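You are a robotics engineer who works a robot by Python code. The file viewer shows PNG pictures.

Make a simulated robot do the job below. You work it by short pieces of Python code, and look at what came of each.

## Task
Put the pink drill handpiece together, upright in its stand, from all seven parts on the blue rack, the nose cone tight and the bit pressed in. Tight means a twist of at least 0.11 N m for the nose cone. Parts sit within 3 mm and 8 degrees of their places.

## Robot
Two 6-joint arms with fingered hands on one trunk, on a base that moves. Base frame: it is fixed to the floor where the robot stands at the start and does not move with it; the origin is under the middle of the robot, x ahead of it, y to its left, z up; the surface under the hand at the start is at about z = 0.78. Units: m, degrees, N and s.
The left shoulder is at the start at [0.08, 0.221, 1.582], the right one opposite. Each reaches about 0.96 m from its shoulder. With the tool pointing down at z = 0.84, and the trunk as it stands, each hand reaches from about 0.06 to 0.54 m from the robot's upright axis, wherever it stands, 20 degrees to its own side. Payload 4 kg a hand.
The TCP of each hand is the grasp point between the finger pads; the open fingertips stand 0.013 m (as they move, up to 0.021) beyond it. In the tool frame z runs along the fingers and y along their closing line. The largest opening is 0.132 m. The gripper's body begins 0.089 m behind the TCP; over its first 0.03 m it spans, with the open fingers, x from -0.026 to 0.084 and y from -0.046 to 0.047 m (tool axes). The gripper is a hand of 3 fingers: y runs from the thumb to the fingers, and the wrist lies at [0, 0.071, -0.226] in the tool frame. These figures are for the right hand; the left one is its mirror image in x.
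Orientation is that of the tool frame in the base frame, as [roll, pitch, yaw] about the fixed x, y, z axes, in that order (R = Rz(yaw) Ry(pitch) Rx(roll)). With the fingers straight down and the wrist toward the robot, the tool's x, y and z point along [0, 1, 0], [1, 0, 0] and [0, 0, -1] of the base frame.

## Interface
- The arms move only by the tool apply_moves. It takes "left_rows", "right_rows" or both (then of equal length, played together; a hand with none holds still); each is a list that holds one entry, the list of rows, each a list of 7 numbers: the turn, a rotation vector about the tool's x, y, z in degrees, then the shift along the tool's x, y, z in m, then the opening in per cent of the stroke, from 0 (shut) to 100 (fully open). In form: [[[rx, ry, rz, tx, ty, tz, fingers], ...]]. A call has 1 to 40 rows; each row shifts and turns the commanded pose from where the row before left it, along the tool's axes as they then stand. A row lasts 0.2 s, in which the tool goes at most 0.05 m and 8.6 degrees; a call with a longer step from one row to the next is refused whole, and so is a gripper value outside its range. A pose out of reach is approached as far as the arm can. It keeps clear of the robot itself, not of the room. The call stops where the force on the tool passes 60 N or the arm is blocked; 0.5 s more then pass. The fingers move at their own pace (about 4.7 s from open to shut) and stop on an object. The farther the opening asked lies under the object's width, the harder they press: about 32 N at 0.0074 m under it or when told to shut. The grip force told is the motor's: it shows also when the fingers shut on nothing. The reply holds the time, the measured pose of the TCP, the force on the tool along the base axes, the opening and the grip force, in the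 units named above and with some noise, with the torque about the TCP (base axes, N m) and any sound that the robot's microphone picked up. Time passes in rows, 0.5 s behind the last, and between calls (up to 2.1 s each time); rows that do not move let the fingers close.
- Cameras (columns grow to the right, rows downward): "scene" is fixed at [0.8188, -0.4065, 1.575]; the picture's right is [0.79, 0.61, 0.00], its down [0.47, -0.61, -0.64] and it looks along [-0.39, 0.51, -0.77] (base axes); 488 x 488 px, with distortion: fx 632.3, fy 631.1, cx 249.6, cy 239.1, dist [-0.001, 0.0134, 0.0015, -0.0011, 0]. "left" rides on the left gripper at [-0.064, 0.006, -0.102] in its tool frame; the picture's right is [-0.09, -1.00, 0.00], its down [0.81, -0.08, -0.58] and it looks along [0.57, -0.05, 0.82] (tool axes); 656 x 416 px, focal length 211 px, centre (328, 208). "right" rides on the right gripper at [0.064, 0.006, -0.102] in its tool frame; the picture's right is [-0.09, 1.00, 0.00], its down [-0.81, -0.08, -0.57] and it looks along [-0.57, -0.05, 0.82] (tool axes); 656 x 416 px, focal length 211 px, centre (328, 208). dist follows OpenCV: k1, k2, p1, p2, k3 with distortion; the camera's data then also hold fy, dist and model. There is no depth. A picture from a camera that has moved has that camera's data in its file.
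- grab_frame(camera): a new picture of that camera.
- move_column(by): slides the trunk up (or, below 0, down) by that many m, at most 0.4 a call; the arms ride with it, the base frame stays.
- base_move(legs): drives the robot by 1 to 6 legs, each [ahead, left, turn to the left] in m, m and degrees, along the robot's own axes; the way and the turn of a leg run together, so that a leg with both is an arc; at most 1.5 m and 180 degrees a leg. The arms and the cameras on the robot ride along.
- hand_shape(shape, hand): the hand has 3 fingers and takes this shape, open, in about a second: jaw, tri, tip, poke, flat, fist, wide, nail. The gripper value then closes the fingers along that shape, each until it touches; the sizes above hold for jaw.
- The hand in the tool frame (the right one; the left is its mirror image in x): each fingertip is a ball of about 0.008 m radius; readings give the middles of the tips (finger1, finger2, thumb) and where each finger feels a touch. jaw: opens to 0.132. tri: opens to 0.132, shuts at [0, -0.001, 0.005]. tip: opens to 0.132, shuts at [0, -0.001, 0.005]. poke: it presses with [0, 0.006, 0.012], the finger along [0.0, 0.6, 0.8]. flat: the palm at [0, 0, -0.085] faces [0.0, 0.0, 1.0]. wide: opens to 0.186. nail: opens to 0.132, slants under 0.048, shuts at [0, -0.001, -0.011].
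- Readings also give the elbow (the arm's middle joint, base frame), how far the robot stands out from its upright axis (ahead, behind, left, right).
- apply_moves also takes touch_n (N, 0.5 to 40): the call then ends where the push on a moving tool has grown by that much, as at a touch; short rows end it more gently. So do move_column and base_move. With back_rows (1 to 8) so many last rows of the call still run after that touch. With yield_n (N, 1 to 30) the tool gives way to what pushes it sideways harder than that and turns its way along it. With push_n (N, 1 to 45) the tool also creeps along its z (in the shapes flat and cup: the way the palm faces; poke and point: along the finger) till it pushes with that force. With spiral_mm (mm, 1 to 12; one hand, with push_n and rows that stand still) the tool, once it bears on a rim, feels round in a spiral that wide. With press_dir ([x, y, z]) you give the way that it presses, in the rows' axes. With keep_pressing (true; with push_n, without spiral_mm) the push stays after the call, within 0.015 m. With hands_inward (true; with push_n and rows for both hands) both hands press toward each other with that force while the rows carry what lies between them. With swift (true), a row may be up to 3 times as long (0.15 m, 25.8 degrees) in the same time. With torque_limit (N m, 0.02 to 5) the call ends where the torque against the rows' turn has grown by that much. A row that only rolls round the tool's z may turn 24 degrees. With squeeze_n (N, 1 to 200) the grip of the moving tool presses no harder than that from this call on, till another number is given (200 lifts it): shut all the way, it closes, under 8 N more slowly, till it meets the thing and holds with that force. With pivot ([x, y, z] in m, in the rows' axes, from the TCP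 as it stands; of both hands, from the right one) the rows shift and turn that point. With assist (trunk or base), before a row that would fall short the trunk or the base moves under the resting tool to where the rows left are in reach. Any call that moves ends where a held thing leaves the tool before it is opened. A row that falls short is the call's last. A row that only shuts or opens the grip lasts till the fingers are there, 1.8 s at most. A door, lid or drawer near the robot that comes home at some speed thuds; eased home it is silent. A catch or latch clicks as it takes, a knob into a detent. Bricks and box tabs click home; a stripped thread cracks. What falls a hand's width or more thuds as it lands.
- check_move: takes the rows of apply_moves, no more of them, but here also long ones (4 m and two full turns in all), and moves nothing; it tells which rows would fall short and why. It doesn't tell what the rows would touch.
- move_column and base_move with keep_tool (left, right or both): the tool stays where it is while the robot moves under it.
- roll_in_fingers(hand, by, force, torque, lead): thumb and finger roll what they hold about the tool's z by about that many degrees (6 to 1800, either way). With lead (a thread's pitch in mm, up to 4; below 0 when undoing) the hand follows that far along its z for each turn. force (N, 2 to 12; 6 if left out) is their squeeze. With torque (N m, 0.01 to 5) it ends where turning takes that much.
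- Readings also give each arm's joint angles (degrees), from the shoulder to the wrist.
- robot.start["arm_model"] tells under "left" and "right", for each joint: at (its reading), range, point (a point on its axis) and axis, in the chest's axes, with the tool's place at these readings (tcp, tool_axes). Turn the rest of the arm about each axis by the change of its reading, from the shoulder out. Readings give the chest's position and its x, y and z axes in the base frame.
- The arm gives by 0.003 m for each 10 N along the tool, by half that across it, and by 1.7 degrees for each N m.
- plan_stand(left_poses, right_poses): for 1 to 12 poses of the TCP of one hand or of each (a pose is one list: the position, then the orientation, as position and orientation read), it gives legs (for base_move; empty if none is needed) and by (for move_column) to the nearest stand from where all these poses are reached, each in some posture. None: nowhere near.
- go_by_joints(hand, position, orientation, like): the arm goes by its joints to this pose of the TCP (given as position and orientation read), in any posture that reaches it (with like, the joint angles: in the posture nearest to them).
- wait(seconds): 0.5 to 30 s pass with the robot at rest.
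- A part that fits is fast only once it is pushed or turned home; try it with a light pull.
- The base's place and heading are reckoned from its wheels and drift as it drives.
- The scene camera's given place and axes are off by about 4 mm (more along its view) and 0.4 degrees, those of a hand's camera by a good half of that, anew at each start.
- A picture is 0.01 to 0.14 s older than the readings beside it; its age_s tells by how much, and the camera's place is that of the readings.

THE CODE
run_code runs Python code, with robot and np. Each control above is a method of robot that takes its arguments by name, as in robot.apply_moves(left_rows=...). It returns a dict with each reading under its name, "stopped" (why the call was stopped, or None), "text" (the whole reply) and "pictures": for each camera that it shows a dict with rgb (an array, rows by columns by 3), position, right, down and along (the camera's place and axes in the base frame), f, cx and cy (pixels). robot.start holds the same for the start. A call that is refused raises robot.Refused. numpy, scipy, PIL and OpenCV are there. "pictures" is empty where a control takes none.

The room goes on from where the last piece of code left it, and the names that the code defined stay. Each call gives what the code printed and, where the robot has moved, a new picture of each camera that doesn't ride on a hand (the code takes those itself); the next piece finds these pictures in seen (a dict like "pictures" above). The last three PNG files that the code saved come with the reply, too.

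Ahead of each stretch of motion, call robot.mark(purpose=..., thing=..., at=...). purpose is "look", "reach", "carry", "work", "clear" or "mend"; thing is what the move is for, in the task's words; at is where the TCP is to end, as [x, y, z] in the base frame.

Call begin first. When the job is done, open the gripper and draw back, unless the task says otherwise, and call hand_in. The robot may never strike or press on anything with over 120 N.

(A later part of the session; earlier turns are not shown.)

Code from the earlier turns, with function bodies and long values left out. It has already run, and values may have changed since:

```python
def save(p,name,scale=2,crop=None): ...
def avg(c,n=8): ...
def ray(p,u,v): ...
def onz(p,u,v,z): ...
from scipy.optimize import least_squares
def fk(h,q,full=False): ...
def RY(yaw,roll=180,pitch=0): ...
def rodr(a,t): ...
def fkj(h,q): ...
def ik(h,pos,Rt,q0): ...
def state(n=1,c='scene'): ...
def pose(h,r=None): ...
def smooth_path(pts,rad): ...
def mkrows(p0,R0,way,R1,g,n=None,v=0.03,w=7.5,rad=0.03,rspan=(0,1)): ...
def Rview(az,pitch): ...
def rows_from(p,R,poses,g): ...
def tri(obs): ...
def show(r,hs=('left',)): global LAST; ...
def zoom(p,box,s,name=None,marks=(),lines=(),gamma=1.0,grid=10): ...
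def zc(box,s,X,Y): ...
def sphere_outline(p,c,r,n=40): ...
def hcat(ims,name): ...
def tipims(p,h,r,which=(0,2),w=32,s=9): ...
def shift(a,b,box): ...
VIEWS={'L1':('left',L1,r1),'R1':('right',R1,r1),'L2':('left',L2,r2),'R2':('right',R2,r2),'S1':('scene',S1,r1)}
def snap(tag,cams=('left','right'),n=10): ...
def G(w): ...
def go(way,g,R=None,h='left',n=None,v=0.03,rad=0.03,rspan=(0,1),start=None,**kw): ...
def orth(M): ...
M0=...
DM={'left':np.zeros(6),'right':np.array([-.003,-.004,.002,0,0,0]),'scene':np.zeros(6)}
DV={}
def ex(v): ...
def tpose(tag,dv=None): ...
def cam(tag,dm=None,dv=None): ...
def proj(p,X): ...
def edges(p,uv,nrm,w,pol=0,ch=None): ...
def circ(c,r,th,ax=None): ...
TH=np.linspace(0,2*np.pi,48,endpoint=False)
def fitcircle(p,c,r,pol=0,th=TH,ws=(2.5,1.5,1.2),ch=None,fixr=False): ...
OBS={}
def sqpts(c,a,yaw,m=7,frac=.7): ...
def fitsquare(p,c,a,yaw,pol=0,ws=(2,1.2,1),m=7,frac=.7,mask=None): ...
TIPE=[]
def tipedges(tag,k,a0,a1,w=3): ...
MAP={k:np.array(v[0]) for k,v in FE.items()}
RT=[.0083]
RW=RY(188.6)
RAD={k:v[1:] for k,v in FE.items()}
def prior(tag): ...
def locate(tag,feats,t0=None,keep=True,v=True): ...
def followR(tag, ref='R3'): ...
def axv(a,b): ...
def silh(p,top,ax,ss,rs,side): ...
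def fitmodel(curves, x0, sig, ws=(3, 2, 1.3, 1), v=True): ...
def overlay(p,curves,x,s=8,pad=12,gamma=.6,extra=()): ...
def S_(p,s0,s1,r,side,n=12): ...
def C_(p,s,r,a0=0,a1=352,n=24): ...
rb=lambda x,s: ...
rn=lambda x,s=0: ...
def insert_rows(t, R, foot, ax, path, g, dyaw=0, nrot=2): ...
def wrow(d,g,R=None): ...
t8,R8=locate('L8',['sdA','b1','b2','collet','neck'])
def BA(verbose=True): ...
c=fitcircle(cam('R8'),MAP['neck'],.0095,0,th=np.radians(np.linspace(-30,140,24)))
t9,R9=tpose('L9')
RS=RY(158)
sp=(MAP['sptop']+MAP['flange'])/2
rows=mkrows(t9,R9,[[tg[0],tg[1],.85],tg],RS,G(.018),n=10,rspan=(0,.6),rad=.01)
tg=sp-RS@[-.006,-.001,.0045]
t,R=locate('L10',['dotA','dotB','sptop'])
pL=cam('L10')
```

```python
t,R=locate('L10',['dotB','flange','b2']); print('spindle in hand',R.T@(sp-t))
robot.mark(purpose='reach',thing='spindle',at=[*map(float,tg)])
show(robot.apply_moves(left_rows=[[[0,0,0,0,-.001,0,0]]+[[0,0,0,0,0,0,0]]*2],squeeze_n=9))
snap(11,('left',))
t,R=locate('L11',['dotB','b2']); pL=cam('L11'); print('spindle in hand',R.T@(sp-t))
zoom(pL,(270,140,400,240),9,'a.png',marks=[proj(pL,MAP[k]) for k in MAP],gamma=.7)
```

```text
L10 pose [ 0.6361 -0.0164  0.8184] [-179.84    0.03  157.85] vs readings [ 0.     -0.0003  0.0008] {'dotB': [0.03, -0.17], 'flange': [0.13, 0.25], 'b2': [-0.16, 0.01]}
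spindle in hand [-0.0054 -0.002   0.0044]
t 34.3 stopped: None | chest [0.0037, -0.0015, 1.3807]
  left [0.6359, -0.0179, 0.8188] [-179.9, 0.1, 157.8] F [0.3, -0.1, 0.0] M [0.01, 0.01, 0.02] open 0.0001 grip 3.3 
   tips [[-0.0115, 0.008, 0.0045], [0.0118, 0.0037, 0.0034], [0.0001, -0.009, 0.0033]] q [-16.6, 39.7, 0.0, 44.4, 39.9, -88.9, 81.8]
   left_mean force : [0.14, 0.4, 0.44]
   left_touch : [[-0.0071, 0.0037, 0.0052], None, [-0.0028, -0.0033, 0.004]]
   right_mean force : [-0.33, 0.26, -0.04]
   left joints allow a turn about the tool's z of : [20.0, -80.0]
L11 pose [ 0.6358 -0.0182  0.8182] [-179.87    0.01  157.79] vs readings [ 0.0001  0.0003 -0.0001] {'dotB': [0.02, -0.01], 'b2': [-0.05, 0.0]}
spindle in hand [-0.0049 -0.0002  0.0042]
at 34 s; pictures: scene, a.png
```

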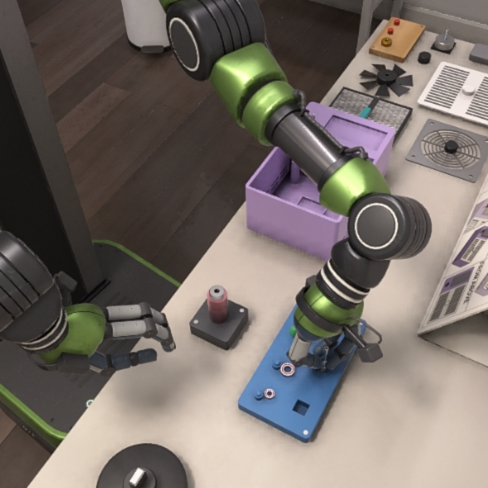

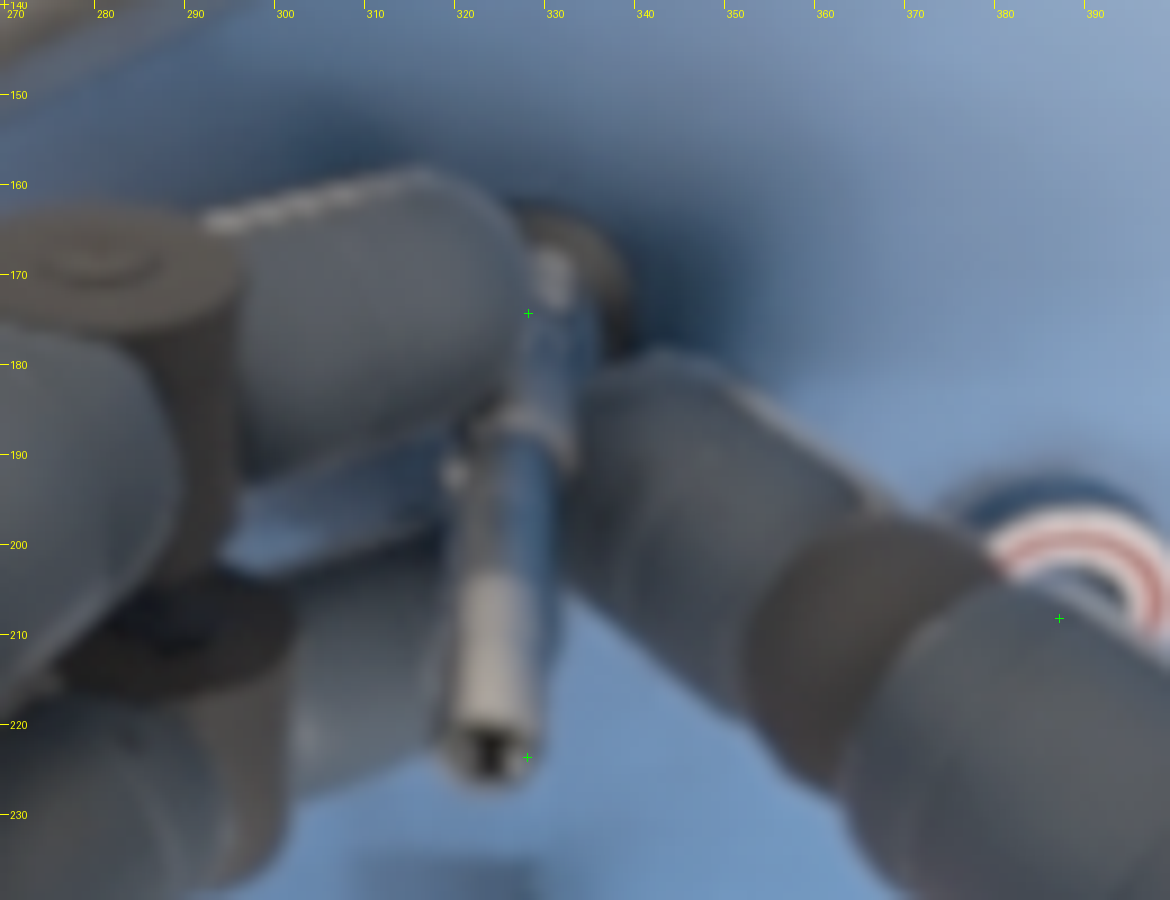

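```python
N=MAP['neck'].copy()
tg=N-RW@[-.005,0,0]; tg[2]=0.915
robot.mark(purpose='carry',thing='spindle into the motor body',at=[*map(float,tg[:2]),0.890])
go([[t[0],t[1],.89],[tg[0]+.03,tg[1]+.004,.925],tg],0,start=(t,R),n=18,rspan=(.25,.85),rad=.03)
print(tg); snap(12)
pR=followR('R12','R8'); t,R=locate('L12',['sdA'],keep=False); pL=cam('L12')
vert=[[N[0],N[1],z] for z in np.arange(.87,.96,.005)]
zoom(pR,(380,0,580,110),7,'a.png',gamma=.7,lines=[proj(pR,vert)]); zoom(pL,(290,100,380,235),8,'b.png',gamma=.7,lines=[proj(pL,vert)])
```

```text
t 38.3 stopped: None | chest [0.0025, -0.0008, 1.3826]
  left [0.4741, -0.0444, 0.9146] [-179.8, -0.3, -171.3] F [-0.2, -0.3, -1.2] M [-0.02, -0.01, 0.04] open 0.0003 grip 4.0 
   tips [[-0.0121, 0.0093, 0.0048], [0.0118, 0.0037, 0.0034], [0.0001, -0.009, 0.0033]] q [-27.0, 10.4, 0.0, 106.3, 31.7, -90.4, 133.5]
   left_touch : [[-0.0075, 0.0041, 0.005], None, [-0.0032, -0.0018, 0.0042]]
   left joints allow a turn about the tool's z of : [40.0, -40.0]
[ 0.4741 -0.0446  0.915 ]
R12 shift [[0.03, -0.09], [-0.49, -0.15], [0.05, -0.03]]
L12 pose [ 0.4739 -0.0445  0.915 ] [-179.78   -0.28 -171.33] vs readings [ 0.0002  0.0001 -0.    ] {'sdA': [-0.01, -0.02]}
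at 38 s; pictures: scene, a.png, b.png
```

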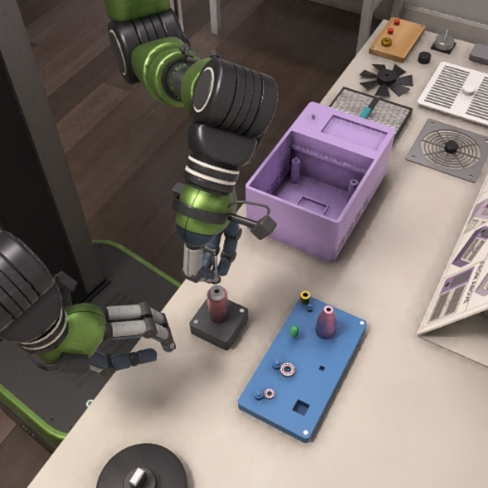

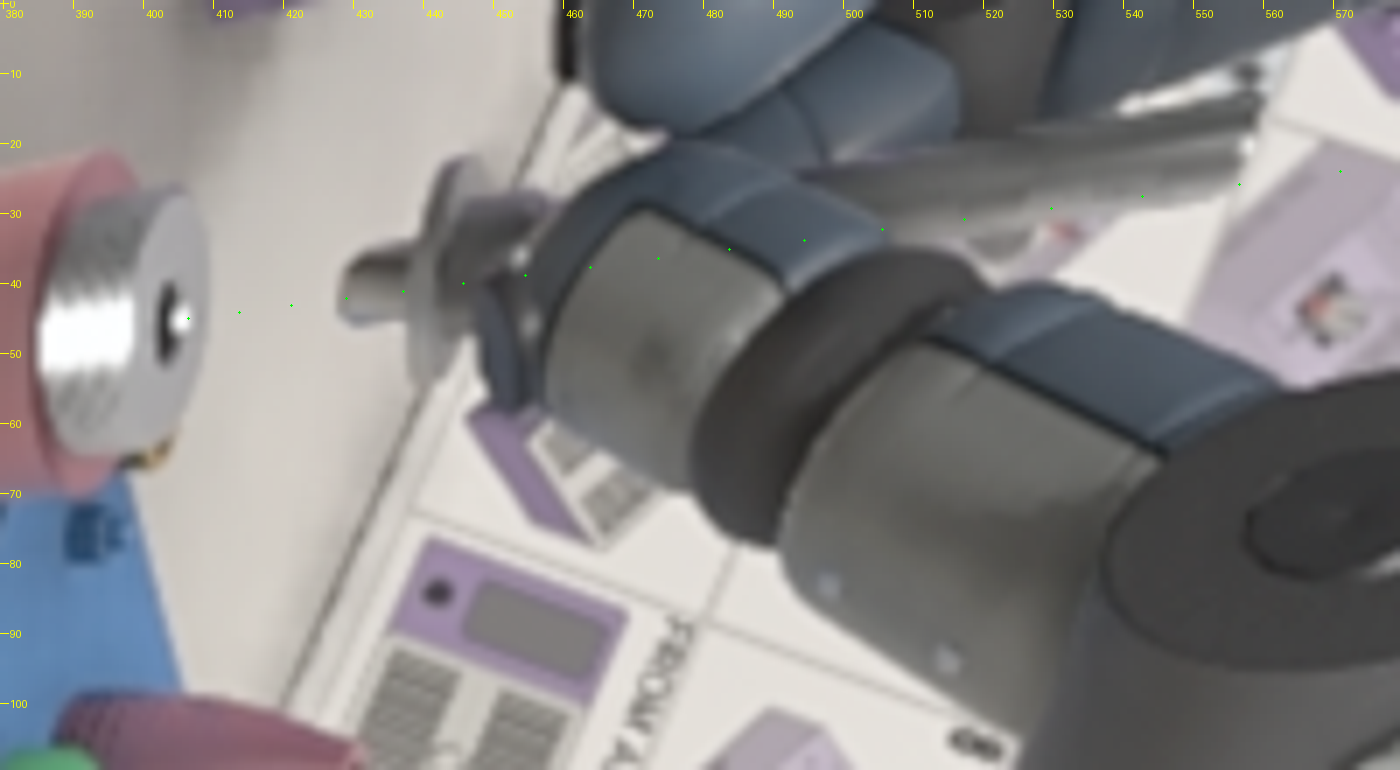

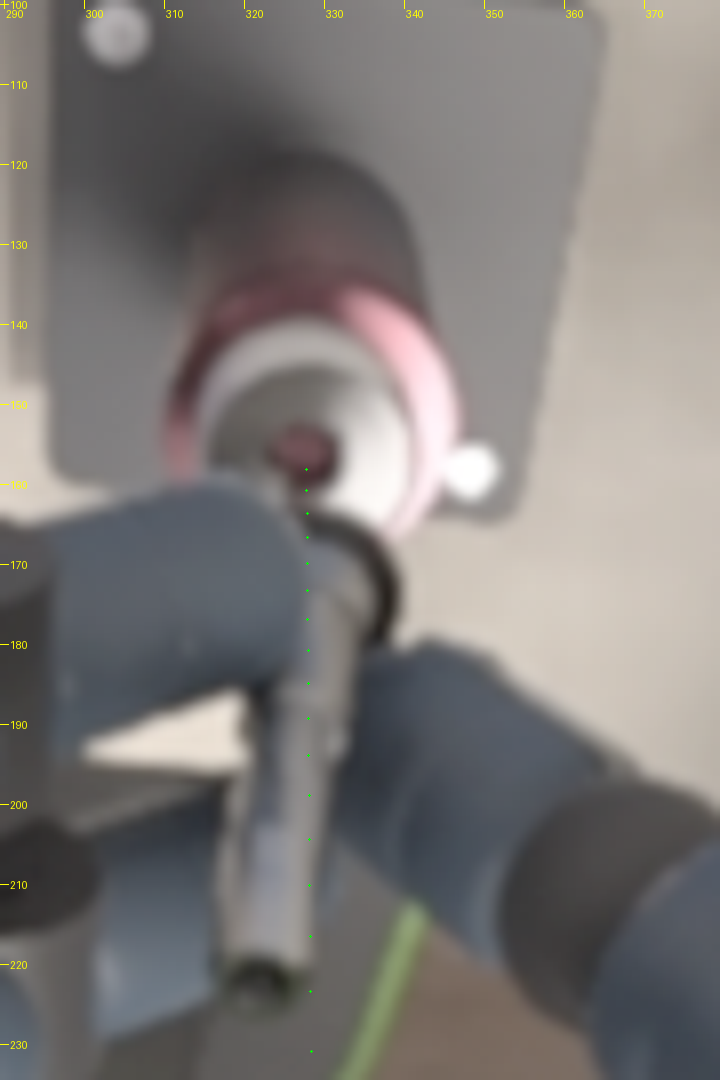

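```python
t,R=locate('L12',['sdA','sdB','neck']); pL=cam('L12')
top=tri([(pL,322,222.5),(pR,557.5,19)]); fl=tri([(pL,326.5,175),(pR,444.3,38)]); print(top,fl)
a=top[0]-fl[0]; print(np.linalg.norm(a)); a/=a[2]
cv=[S_(pR,.003,.02,.003,-1),S_(pR,.003,.016,.003,1),S_(pR,.0545,.058,lambda x,s:x[5],-1,5),S_(pR,.0545,.058,lambda x,s:x[5],1,5),C_(pR,.0494,.008,90,160,8),C_(pR,lambda x:x[6],.008,160,330,16),
    S_(pL,.002,.014,.003,1),S_(pL,.002,.014,.003,-1),C_(pL,0,.003,130,250,8),C_(pL,.0505,.008,-100,0,10)]
x=fitmodel(cv,[*top[0],a[0],a[1],.0025,.0515],[.002,.002,.002,.1,.1,.001,.001],ws=(1.5,1.2,1))
hcat([overlay(pR,cv,x),overlay(pL,cv,x)],'a.png')
ax=axv(*x[3:5]); foot=x[:3]-ax*.0595; print('tilt',np.degrees(x[3:5]),'foot',foot,'neck',N,proj(pR,foot))
```

```text
L12 pose [ 0.4737 -0.0445  0.915 ] [-179.8    -0.23 -171.34] vs readings [0.     0.0001 0.    ] {'sdA': [0.07, -0.11], 'sdB': [-0.18, -0.41], 'neck': [0.06, 0.39]}
(array([ 0.4778, -0.0411,  0.9442]), array([0.0002, 0.0002])) (array([ 0.4775, -0.0436,  0.8943]), array([0.0004, 0.0004]))
0.050023372870450146
fit [ 0.4784 -0.0406  0.9442  0.0058  0.0625  0.0028  0.0518] 
  sd [0.0001 0.0001 0.0002 0.0041 0.0044 0.0001 0.0002] [(9, -0.04), (9, -0.21), (5, -0.07), (5, -0.06), (6, -0.24), (15, 0.01), (9, 0.21), (12, -0.25), (6, 0.14), (9, -0.27)]
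tilt [0.3301 3.5804] foot [ 0.4781 -0.0443  0.8849] neck [ 0.479  -0.0439  0.8683] [428.465  41.176]
at 38 s; pictures: a.png
```

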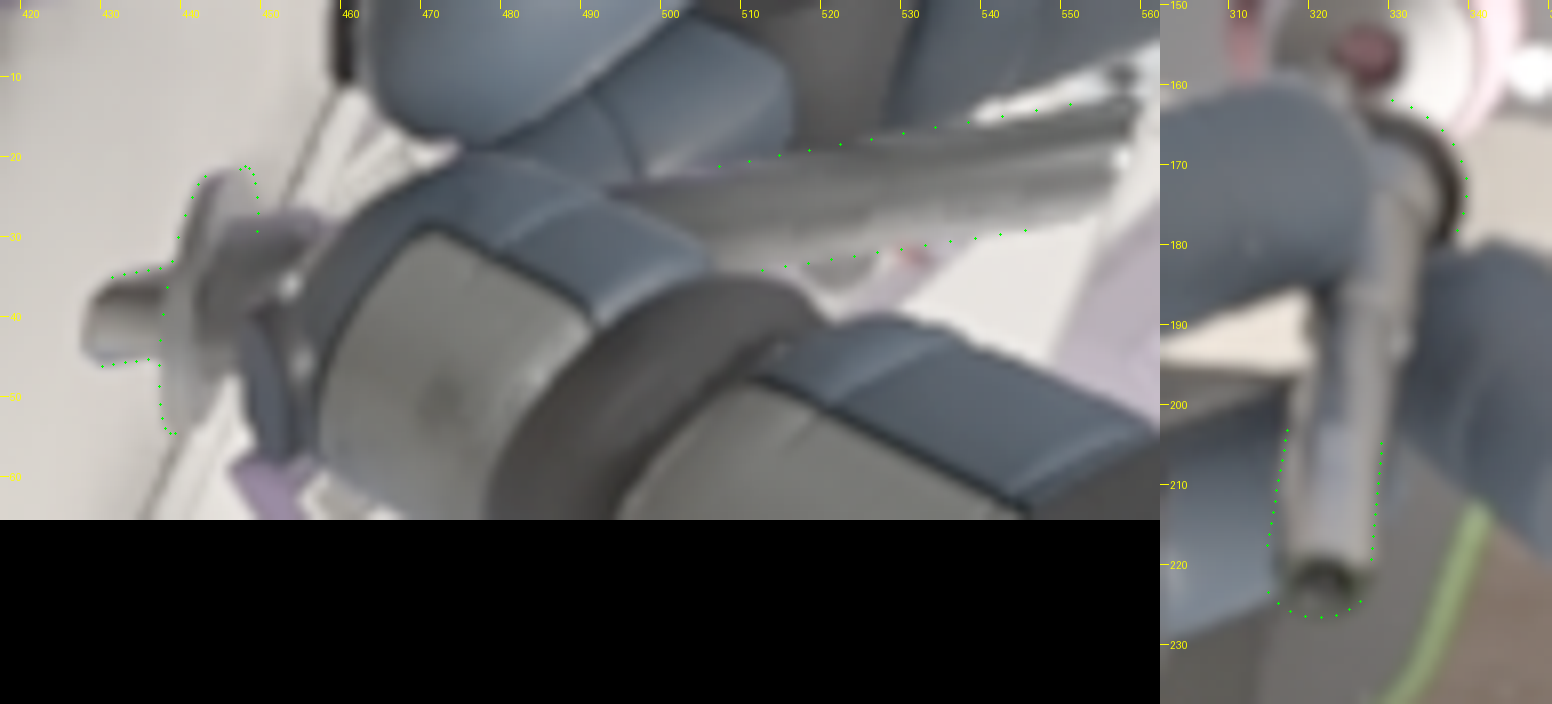

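```python
def lin(a,b,n): return [np.array(a)+(np.array(b)-a)*(lambda t:t*t*(3-2*t))((i+1)/n) for i in range(n)]
rows,end=insert_rows(t,R,foot,ax,lin(foot,[N[0]+.0001,N[1],N[2]+.0025],4),0,nrot=3)
top_h=R.T@(x[:3]-t); ax_h=R.T@ax
show(robot.apply_moves(left_rows=[rows])); print(end[0])
snap(13)
pR=followR('R13','R8'); t,R=locate('L13',['sdA','sdB'],keep=False,t0=end[0]); pL=cam('L13')
def spcurves(pR,pL,pin=True):
    return [S_(pR,.003,.02,.003,-1),S_(pR,.003,.016,.003,1),C_(pR,.0494,.008,90,160,8),C_(pR,.0518,.008,160,330,16),
    S_(pL,.002,.014,.003,1),S_(pL,.002,.014,.003,-1),C_(pL,0,.003,130,250,8),C_(pL,.0505,.008,-100,0,10)]+([S_(pR,.0555,.058,.0028,-1,4),S_(pR,.0555,.058,.0028,1,4)] if pin else [])
cv=spcurves(pR,pL); a=R@ax_h; print('pred',t+R@top_h,a)
x=fitmodel(cv,[*(t+R@top_h),a[0],a[1]],[.002,.002,.002,.1,.1],ws=(1.5,1.2,1))
hcat([overlay(pR,cv,x,pad=18),overlay(pL,cv,x,pad=18,extra=[circ(N,.0134,TH)-[0,0,.0115]])],'a.png')
ax=axv(*x[3:5]); foot=x[:3]-ax*.0595; print('tilt',np.degrees(x[3:5]),'foot',foot,'neck',N)
```

```text
t 39.5 stopped: None | chest [0.0025, -0.0007, 1.3826]
  left [0.4744, -0.0465, 0.9003] [176.7, 0.6, -171.4] F [-0.9, -0.4, -0.9] M [-0.01, 0.01, 0.0] open 0.0003 grip 3.9 
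   tips [[-0.0121, 0.0093, 0.0048], [0.0118, 0.0037, 0.0034], [0.0001, -0.009, 0.0033]] q [-28.9, 11.1, 0.0, 103.6, 27.8, -89.9, 133.5]
   left_touch : [[-0.0067, 0.0043, 0.0055], None, [-0.0033, -0.0014, 0.0042]]
   left joints allow a turn about the tool's z of : [40.0, -40.0]
[ 0.4745 -0.0459  0.9009]
R13 shift [[0.03, -0.07], [-0.46, -0.1], [0.05, -0.01]]
L13 pose [ 0.4745 -0.0463  0.9002] [ 176.65    0.55 -171.37] vs readings [ 0.0006  0.0008 -0.0004] {'sdA': [0.01, 0.02], 'sdB': [-0.08, -0.13]}
pred [ 0.4791 -0.0443  0.9297] [ 0.0015 -0.0008  1.    ]
fit [ 0.4791 -0.0443  0.9297 -0.0034 -0.0015] 
  sd [0.0001 0.0001 0.0001 0.0043 0.005 ] [(9, -0.04), (12, -0.04), (7, -0.28), (15, -0.16), (10, 0.23), (12, -0.24), (5, 0.29), (6, 0.34), (4, 0.19), (4, -0.05)]
tilt [-0.1936 -0.0832] foot [ 0.4793 -0.0442  0.8702] neck [ 0.479  -0.0439  0.8683]
at 40 s; pictures: scene, a.png
```

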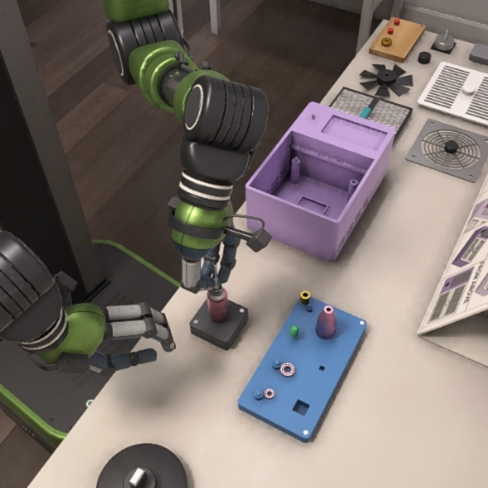

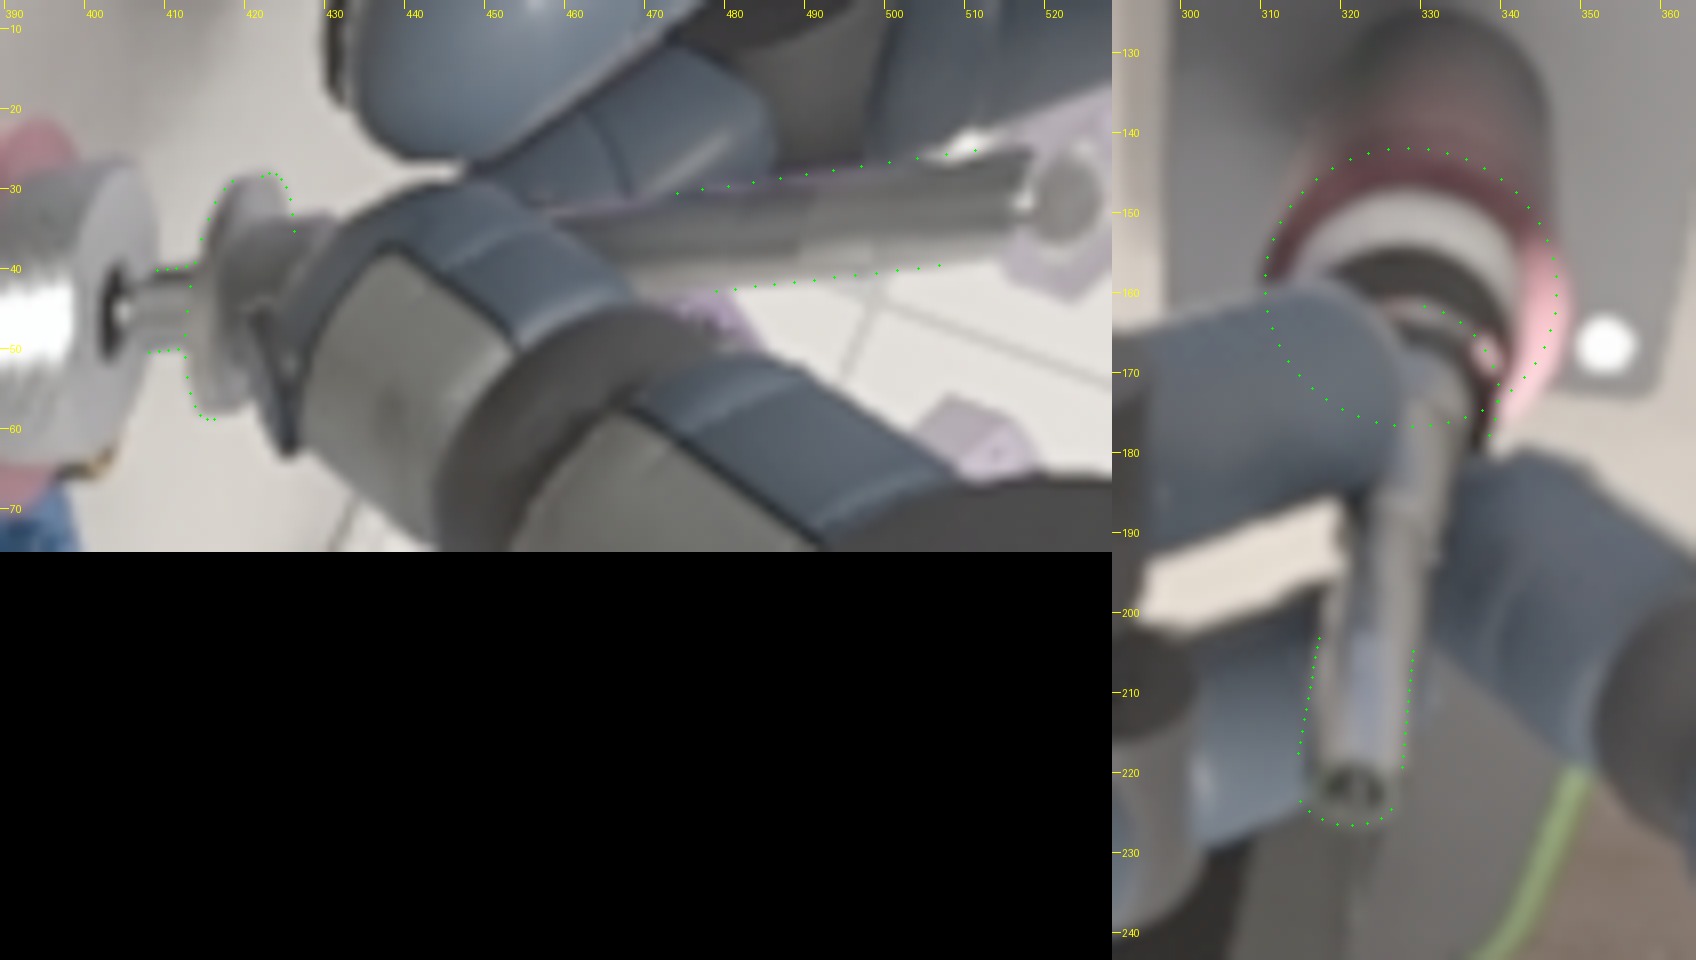

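```python
path=[[N[0]+.0001,N[1]-.0001,z] for z in (0.869,0.867,0.865,0.863,0.861,0.8595,0.858,0.8565)]
rows,end=insert_rows(t,R,foot,np.array([0,0,1.]),path,0)
robot.mark(purpose='work',thing='press the spindle into the motor body',at=[*map(float,end[0][:2]),0.890])
show(robot.apply_moves(left_rows=[rows],touch_n=7)); print(end[0])
snap(14)
pR=followR('R14','R8'); t,R=locate('L14',['sdA','sdB'],keep=False); pL=cam('L14')
hcat([zoom(pR,(375,5,520,90),7,gamma=.7,lines=[proj(pR,vert)]),zoom(pL,(295,125,375,235),7,gamma=.7,lines=[proj(pL,vert)])],'a.png')
```

```text
t 41.8 stopped: None | chest [0.0023, -0.0007, 1.3826]
  left [0.4746, -0.0451, 0.8886] [176.7, 0.7, -171.4] F [0.4, 0.6, 2.1] M [0.04, 0.0, 0.02] open 0.0012 grip 9.2 
   tips [[-0.0118, 0.0084, 0.0047], [0.0125, 0.0027, 0.0038], [-0.0002, -0.0084, 0.0027]] q [-28.8, 10.4, 0.0, 102.4, 27.8, -88.2, 132.5]
   left_touch : [[-0.0068, 0.0052, 0.005], None, [-0.003, -0.0025, 0.0038]]
   left joints allow a turn about the tool's z of : [50.0, -40.0]
[ 0.4743 -0.0461  0.8866]
R14 shift [[0.02, 0.03], [-0.41, -0.02], [0.05, 0.0]]
L14 pose [ 0.4743 -0.0455  0.8882] [ 176.58    0.65 -171.36] vs readings [-0.0008  0.0006  0.0003] {'sdA': [-0.11, 0.07], 'sdB': [0.04, -0.0]}
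at 42 s; pictures: scene, a.png
```

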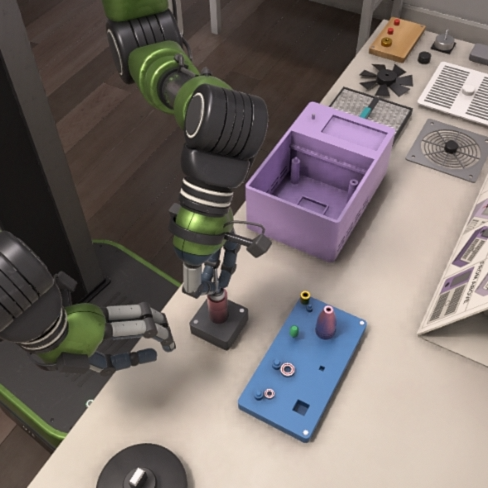

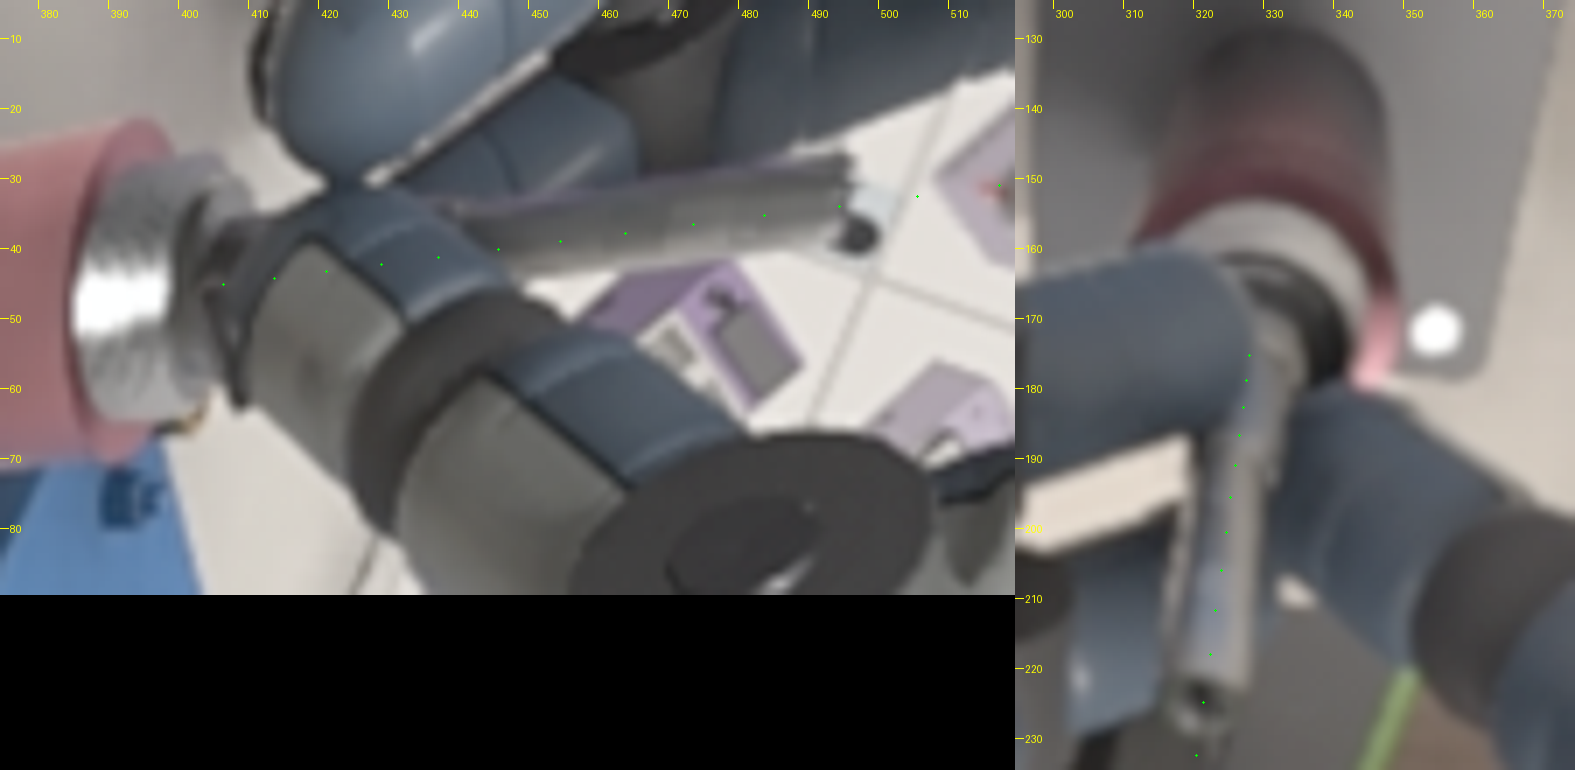

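```python
show(robot.apply_moves(left_rows=[[wrow([0,-.0001,-.001],0)]*4],touch_n=8,squeeze_n=14))
snap(15)
pR=followR('R15','R8'); t,R=locate('L15',['sdA','sdB'],keep=False); pL=cam('L15')
def both(name='a.png',bR=(375,5,520,90),bL=(295,125,375,240)):
    hcat([zoom(pR,bR,7,gamma=.7,lines=[proj(pR,vert)]),zoom(pL,bL,7,gamma=.7,lines=[proj(pL,vert)])],name)
both()
```

```text
t 43.0 stopped: None | chest [0.0023, -0.0007, 1.3825]
  left [0.4754, -0.0474, 0.8872] [176.5, 0.8, -171.2] F [0.2, 1.5, 7.7] M [0.03, -0.06, -0.01] open 0.0011 grip 14.3 
   tips [[-0.0118, 0.0084, 0.0047], [0.0118, 0.0007, 0.0014], [0.0, -0.0078, 0.0041]] q [-28.9, 10.5, 0.0, 102.0, 27.7, -87.8, 132.4]
   left_touch : [[-0.0077, 0.0047, 0.0061], None, [-0.0012, -0.0004, 0.003]]
   left joints allow a turn about the tool's z of : [50.0, -40.0]
R15 shift [[0.14, 0.17], [-0.39, 0.1], [0.06, 0.02]]
L15 pose [ 0.4751 -0.047   0.8869] [ 176.58    0.8  -171.27] vs readings [-0.0001  0.0008 -0.0002] {'sdA': [-0.01, 0.07], 'sdB': [-0.07, -0.1]}
at 43 s; pictures: scene, a.png
```

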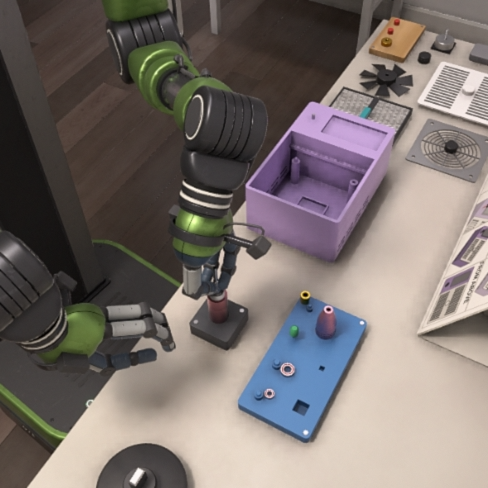

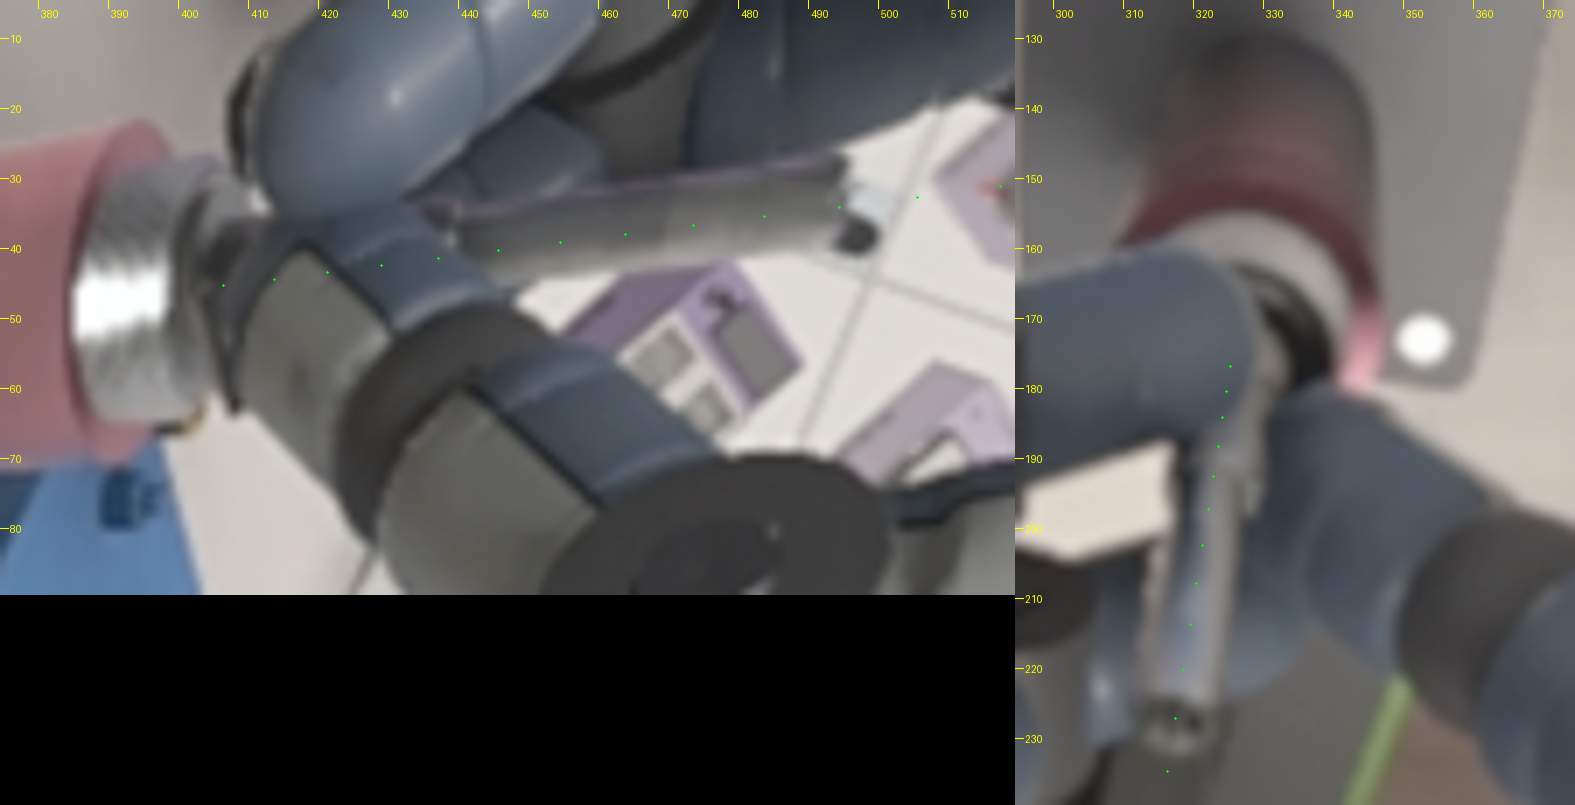

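```python
robot.mark(purpose='work',thing='light pull on the spindle',at=[*map(float,t+[0,0,.002])])
show(robot.apply_moves(left_rows=[[wrow([0,0,.0014],0)]*3+[wrow([0,0,0],0)]*3]))
snap(16)
pR=followR('R16','R8'); t,R=locate('L16',['sdA','sdB'],keep=False); pL=cam('L16'); both()
```

```text
t 44.8 stopped: None | chest [0.0028, 0.0007, 1.3816]
  left [0.4762, -0.0464, 0.8873] [176.6, 0.6, -171.3] F [0.7, 1.1, 0.5] M [-0.05, -0.03, 0.01] open 0.0001 grip 6.3 
   tips [[-0.0118, 0.0084, 0.0047], [0.0113, 0.0031, 0.0031], [0.0001, -0.0081, 0.0034]] q [-28.9, 10.7, 0.0, 102.0, 27.8, -88.1, 132.6]
   left_mean force : [-0.08, 0.42, 1.62]
   left_touch : [[-0.0069, 0.0041, 0.0057], None, [-0.0009, -0.0021, 0.0032]]
   right_mean force : [-0.26, 0.3, -0.15]
   left joints allow a turn about the tool's z of : [50.0, -40.0]
R16 shift [[-0.01, -0.12], [-0.46, -0.17], [0.01, -0.05]]
L16 pose [ 0.4757 -0.0468  0.8881] [ 176.62    0.62 -171.29] vs readings [-0.0006  0.0002 -0.0001] {'sdA': [-0.04, 0.14], 'sdB': [-0.0, -0.12]}
at 45 s; pictures: scene, a.png
```

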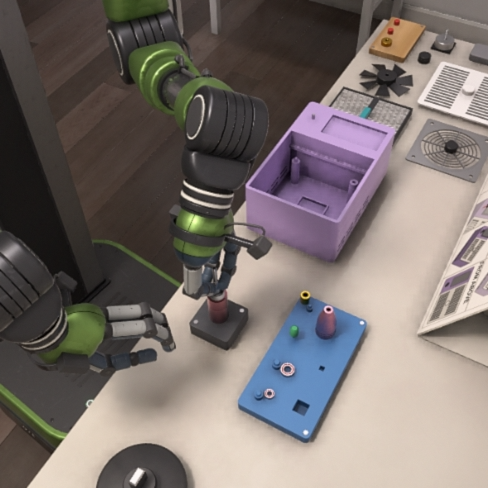

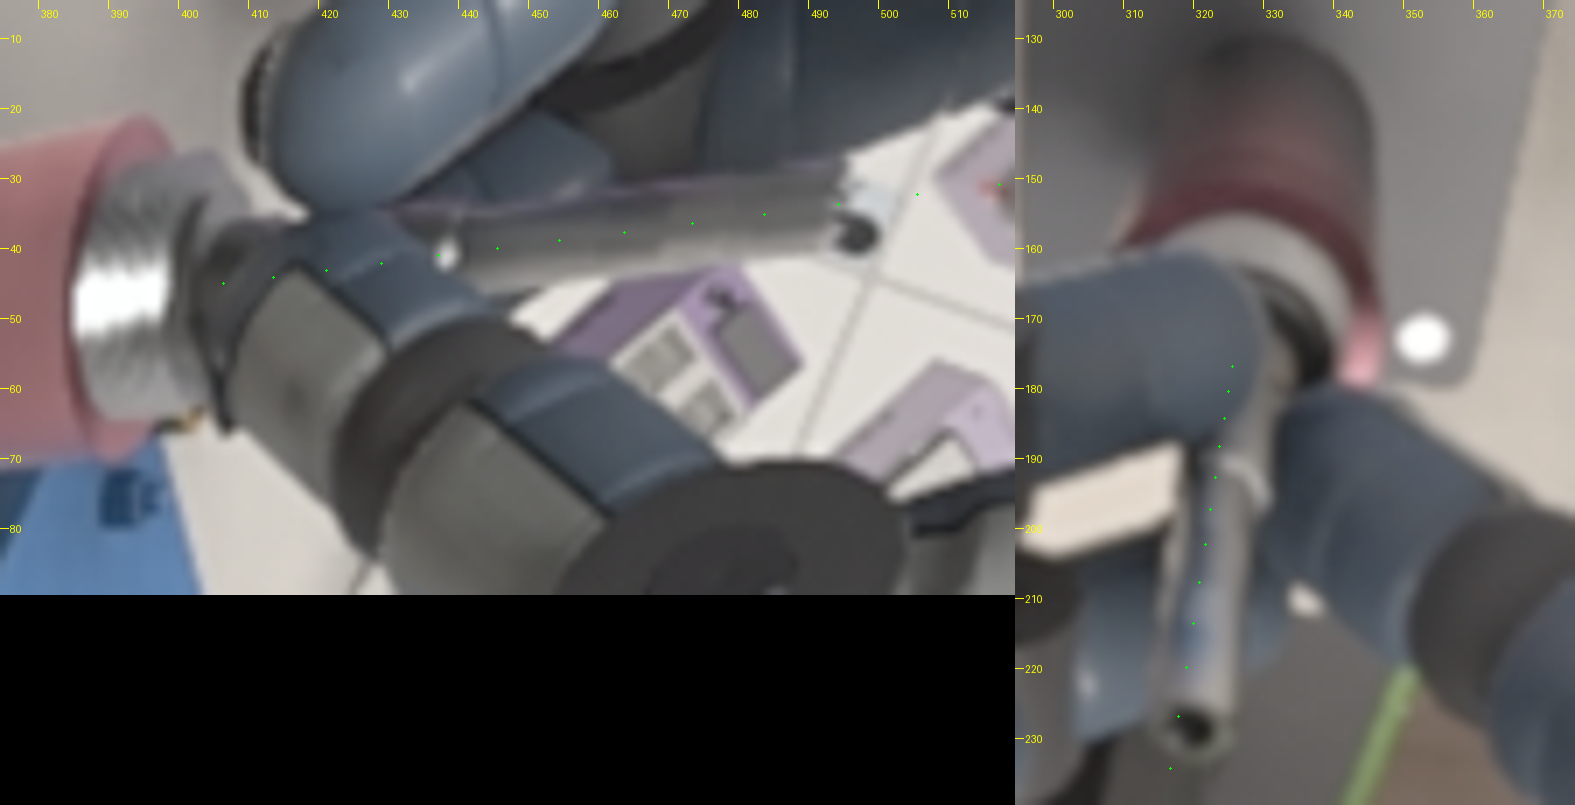

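```python
show(robot.apply_moves(left_rows=[[wrow([0,0,.001],0)]*2+[wrow([0,0,0],0)]*3]))
snap(17)
pR=followR('R17','R8'); t,R=locate('L17',['sdA','sdB'],keep=False); pL=cam('L17'); both()
```

```text
t 45.8 stopped: None | chest [0.0028, 0.0006, 1.3815]
  left [0.4763, -0.0457, 0.889] [176.4, 0.6, -171.3] F [0.1, -1.5, -0.1] M [0.01, -0.03, -0.03] open 0.0001 grip 6.0 
   tips [[-0.0124, 0.0075, 0.0046], [0.0113, 0.0031, 0.0031], [0.0003, -0.0091, 0.004]] q [-28.8, 10.7, 0.0, 102.2, 27.9, -88.3, 132.6]
   left_mean force : [-0.27, 0.16, -0.29]
   left_touch : [[-0.0065, 0.0036, 0.0047], None, [-0.0009, -0.0016, 0.0045]]
   right_mean force : [-0.01, -0.14, 0.04]
   left joints allow a turn about the tool's z of : [50.0, -40.0]
R17 shift [[-0.0, -0.1], [-0.5, -0.14], [0.05, -0.05]]
L17 pose [ 0.4757 -0.0464  0.8892] [ 176.48    0.61 -171.27] vs readings [-0.0006 -0.0001 -0.0001] {'sdA': [0.02, 0.12], 'sdB': [-0.03, -0.1]}
at 46 s; pictures: scene, a.png
```

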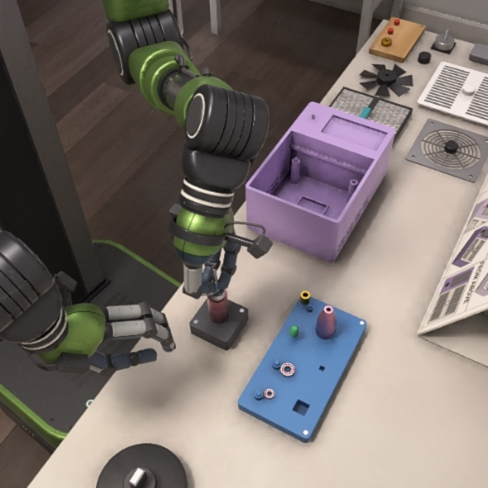

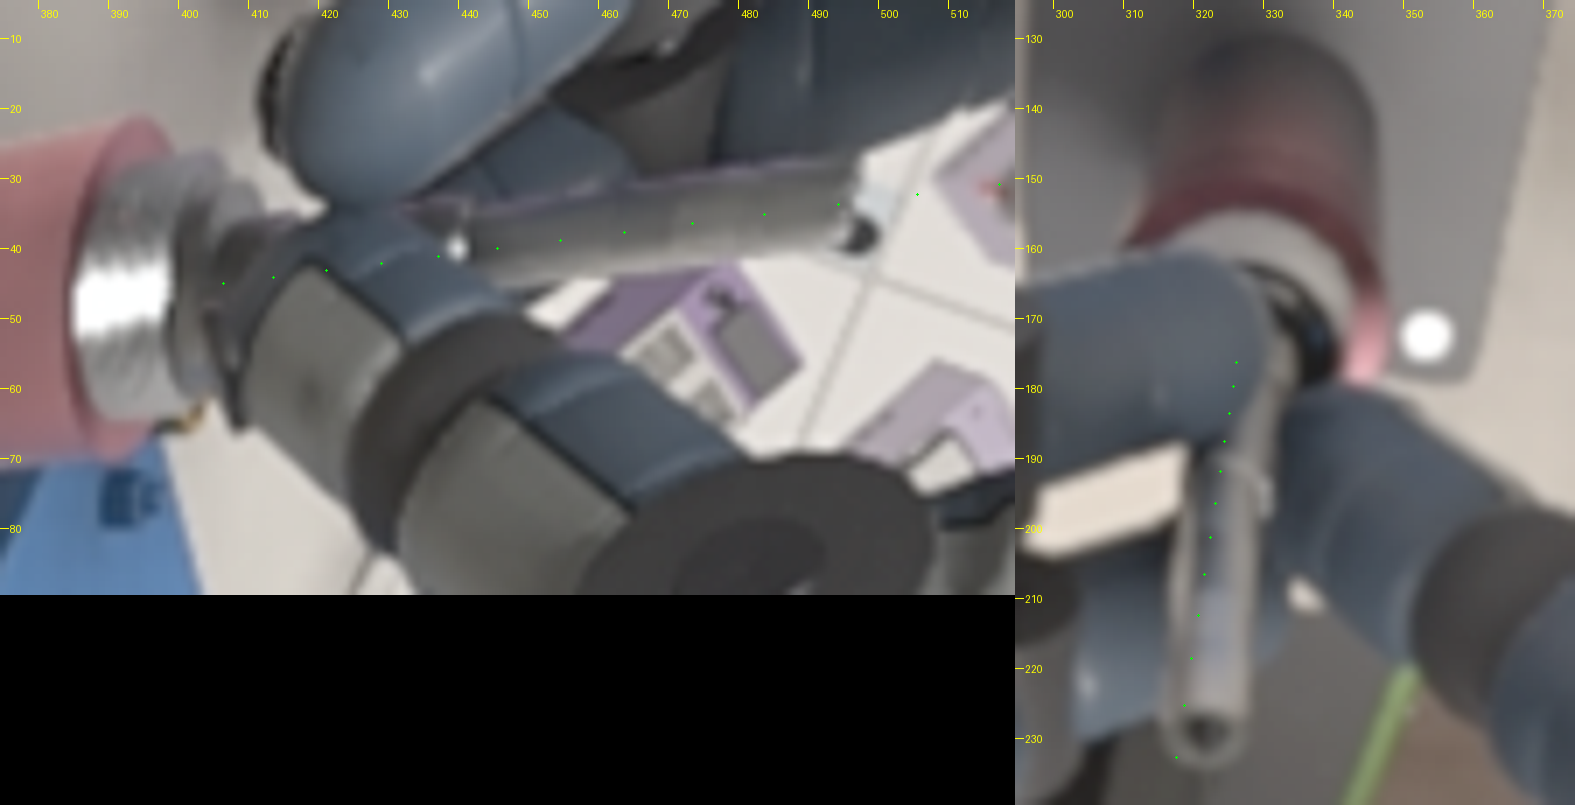

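```python
robot.mark(purpose='work',thing='press the spindle into the motor body',at=[*map(float,t-[0,0,.004])])
r=show(robot.apply_moves(left_rows=[[wrow([-.0004,0,0],0)]*2+[wrow([0,0,0],0)]*6],push_n=18,squeeze_n=9))
snap(18)
pR=followR('R18','R8'); t,R=locate('L18',['sdA','sdB'],keep=False); pL=cam('L18'); both(bL=(295,125,375,250))
```

```text
t 47.6 stopped: None | chest [0.0013, -0.0006, 1.3838]
  left [0.478, -0.0467, 0.8823] [176.9, 1.2, -171.2] F [2.2, -2.1, 18.7] M [0.06, -0.11, -0.04] open 0.0011 grip 9.0 
   tips [[-0.0119, 0.0051, 0.0028], [0.0111, 0.0021, 0.0031], [0.0, -0.0073, 0.0028]] q [-28.7, 10.4, 0.0, 101.3, 27.8, -86.7, 131.7]
   left_mean force : [2.72, -0.75, 15.01]
   left_touch : [[-0.0066, 0.0035, 0.0082], None, [-0.0015, -0.0014, 0.0046]]
   right_mean force : [-0.17, 0.02, 0.32]
   left joints allow a turn about the tool's z of : [50.0, -40.0]
R18 shift [[0.36, 0.23], [-0.29, 0.1], [0.12, -0.01]]
L18 pose [ 0.4773 -0.0465  0.882 ] [ 176.85    1.17 -171.25] vs readings [-0.0004  0.0007 -0.0002] {'sdA': [-0.03, 0.1], 'sdB': [-0.04, -0.11]}
at 48 s; pictures: scene, a.png
```

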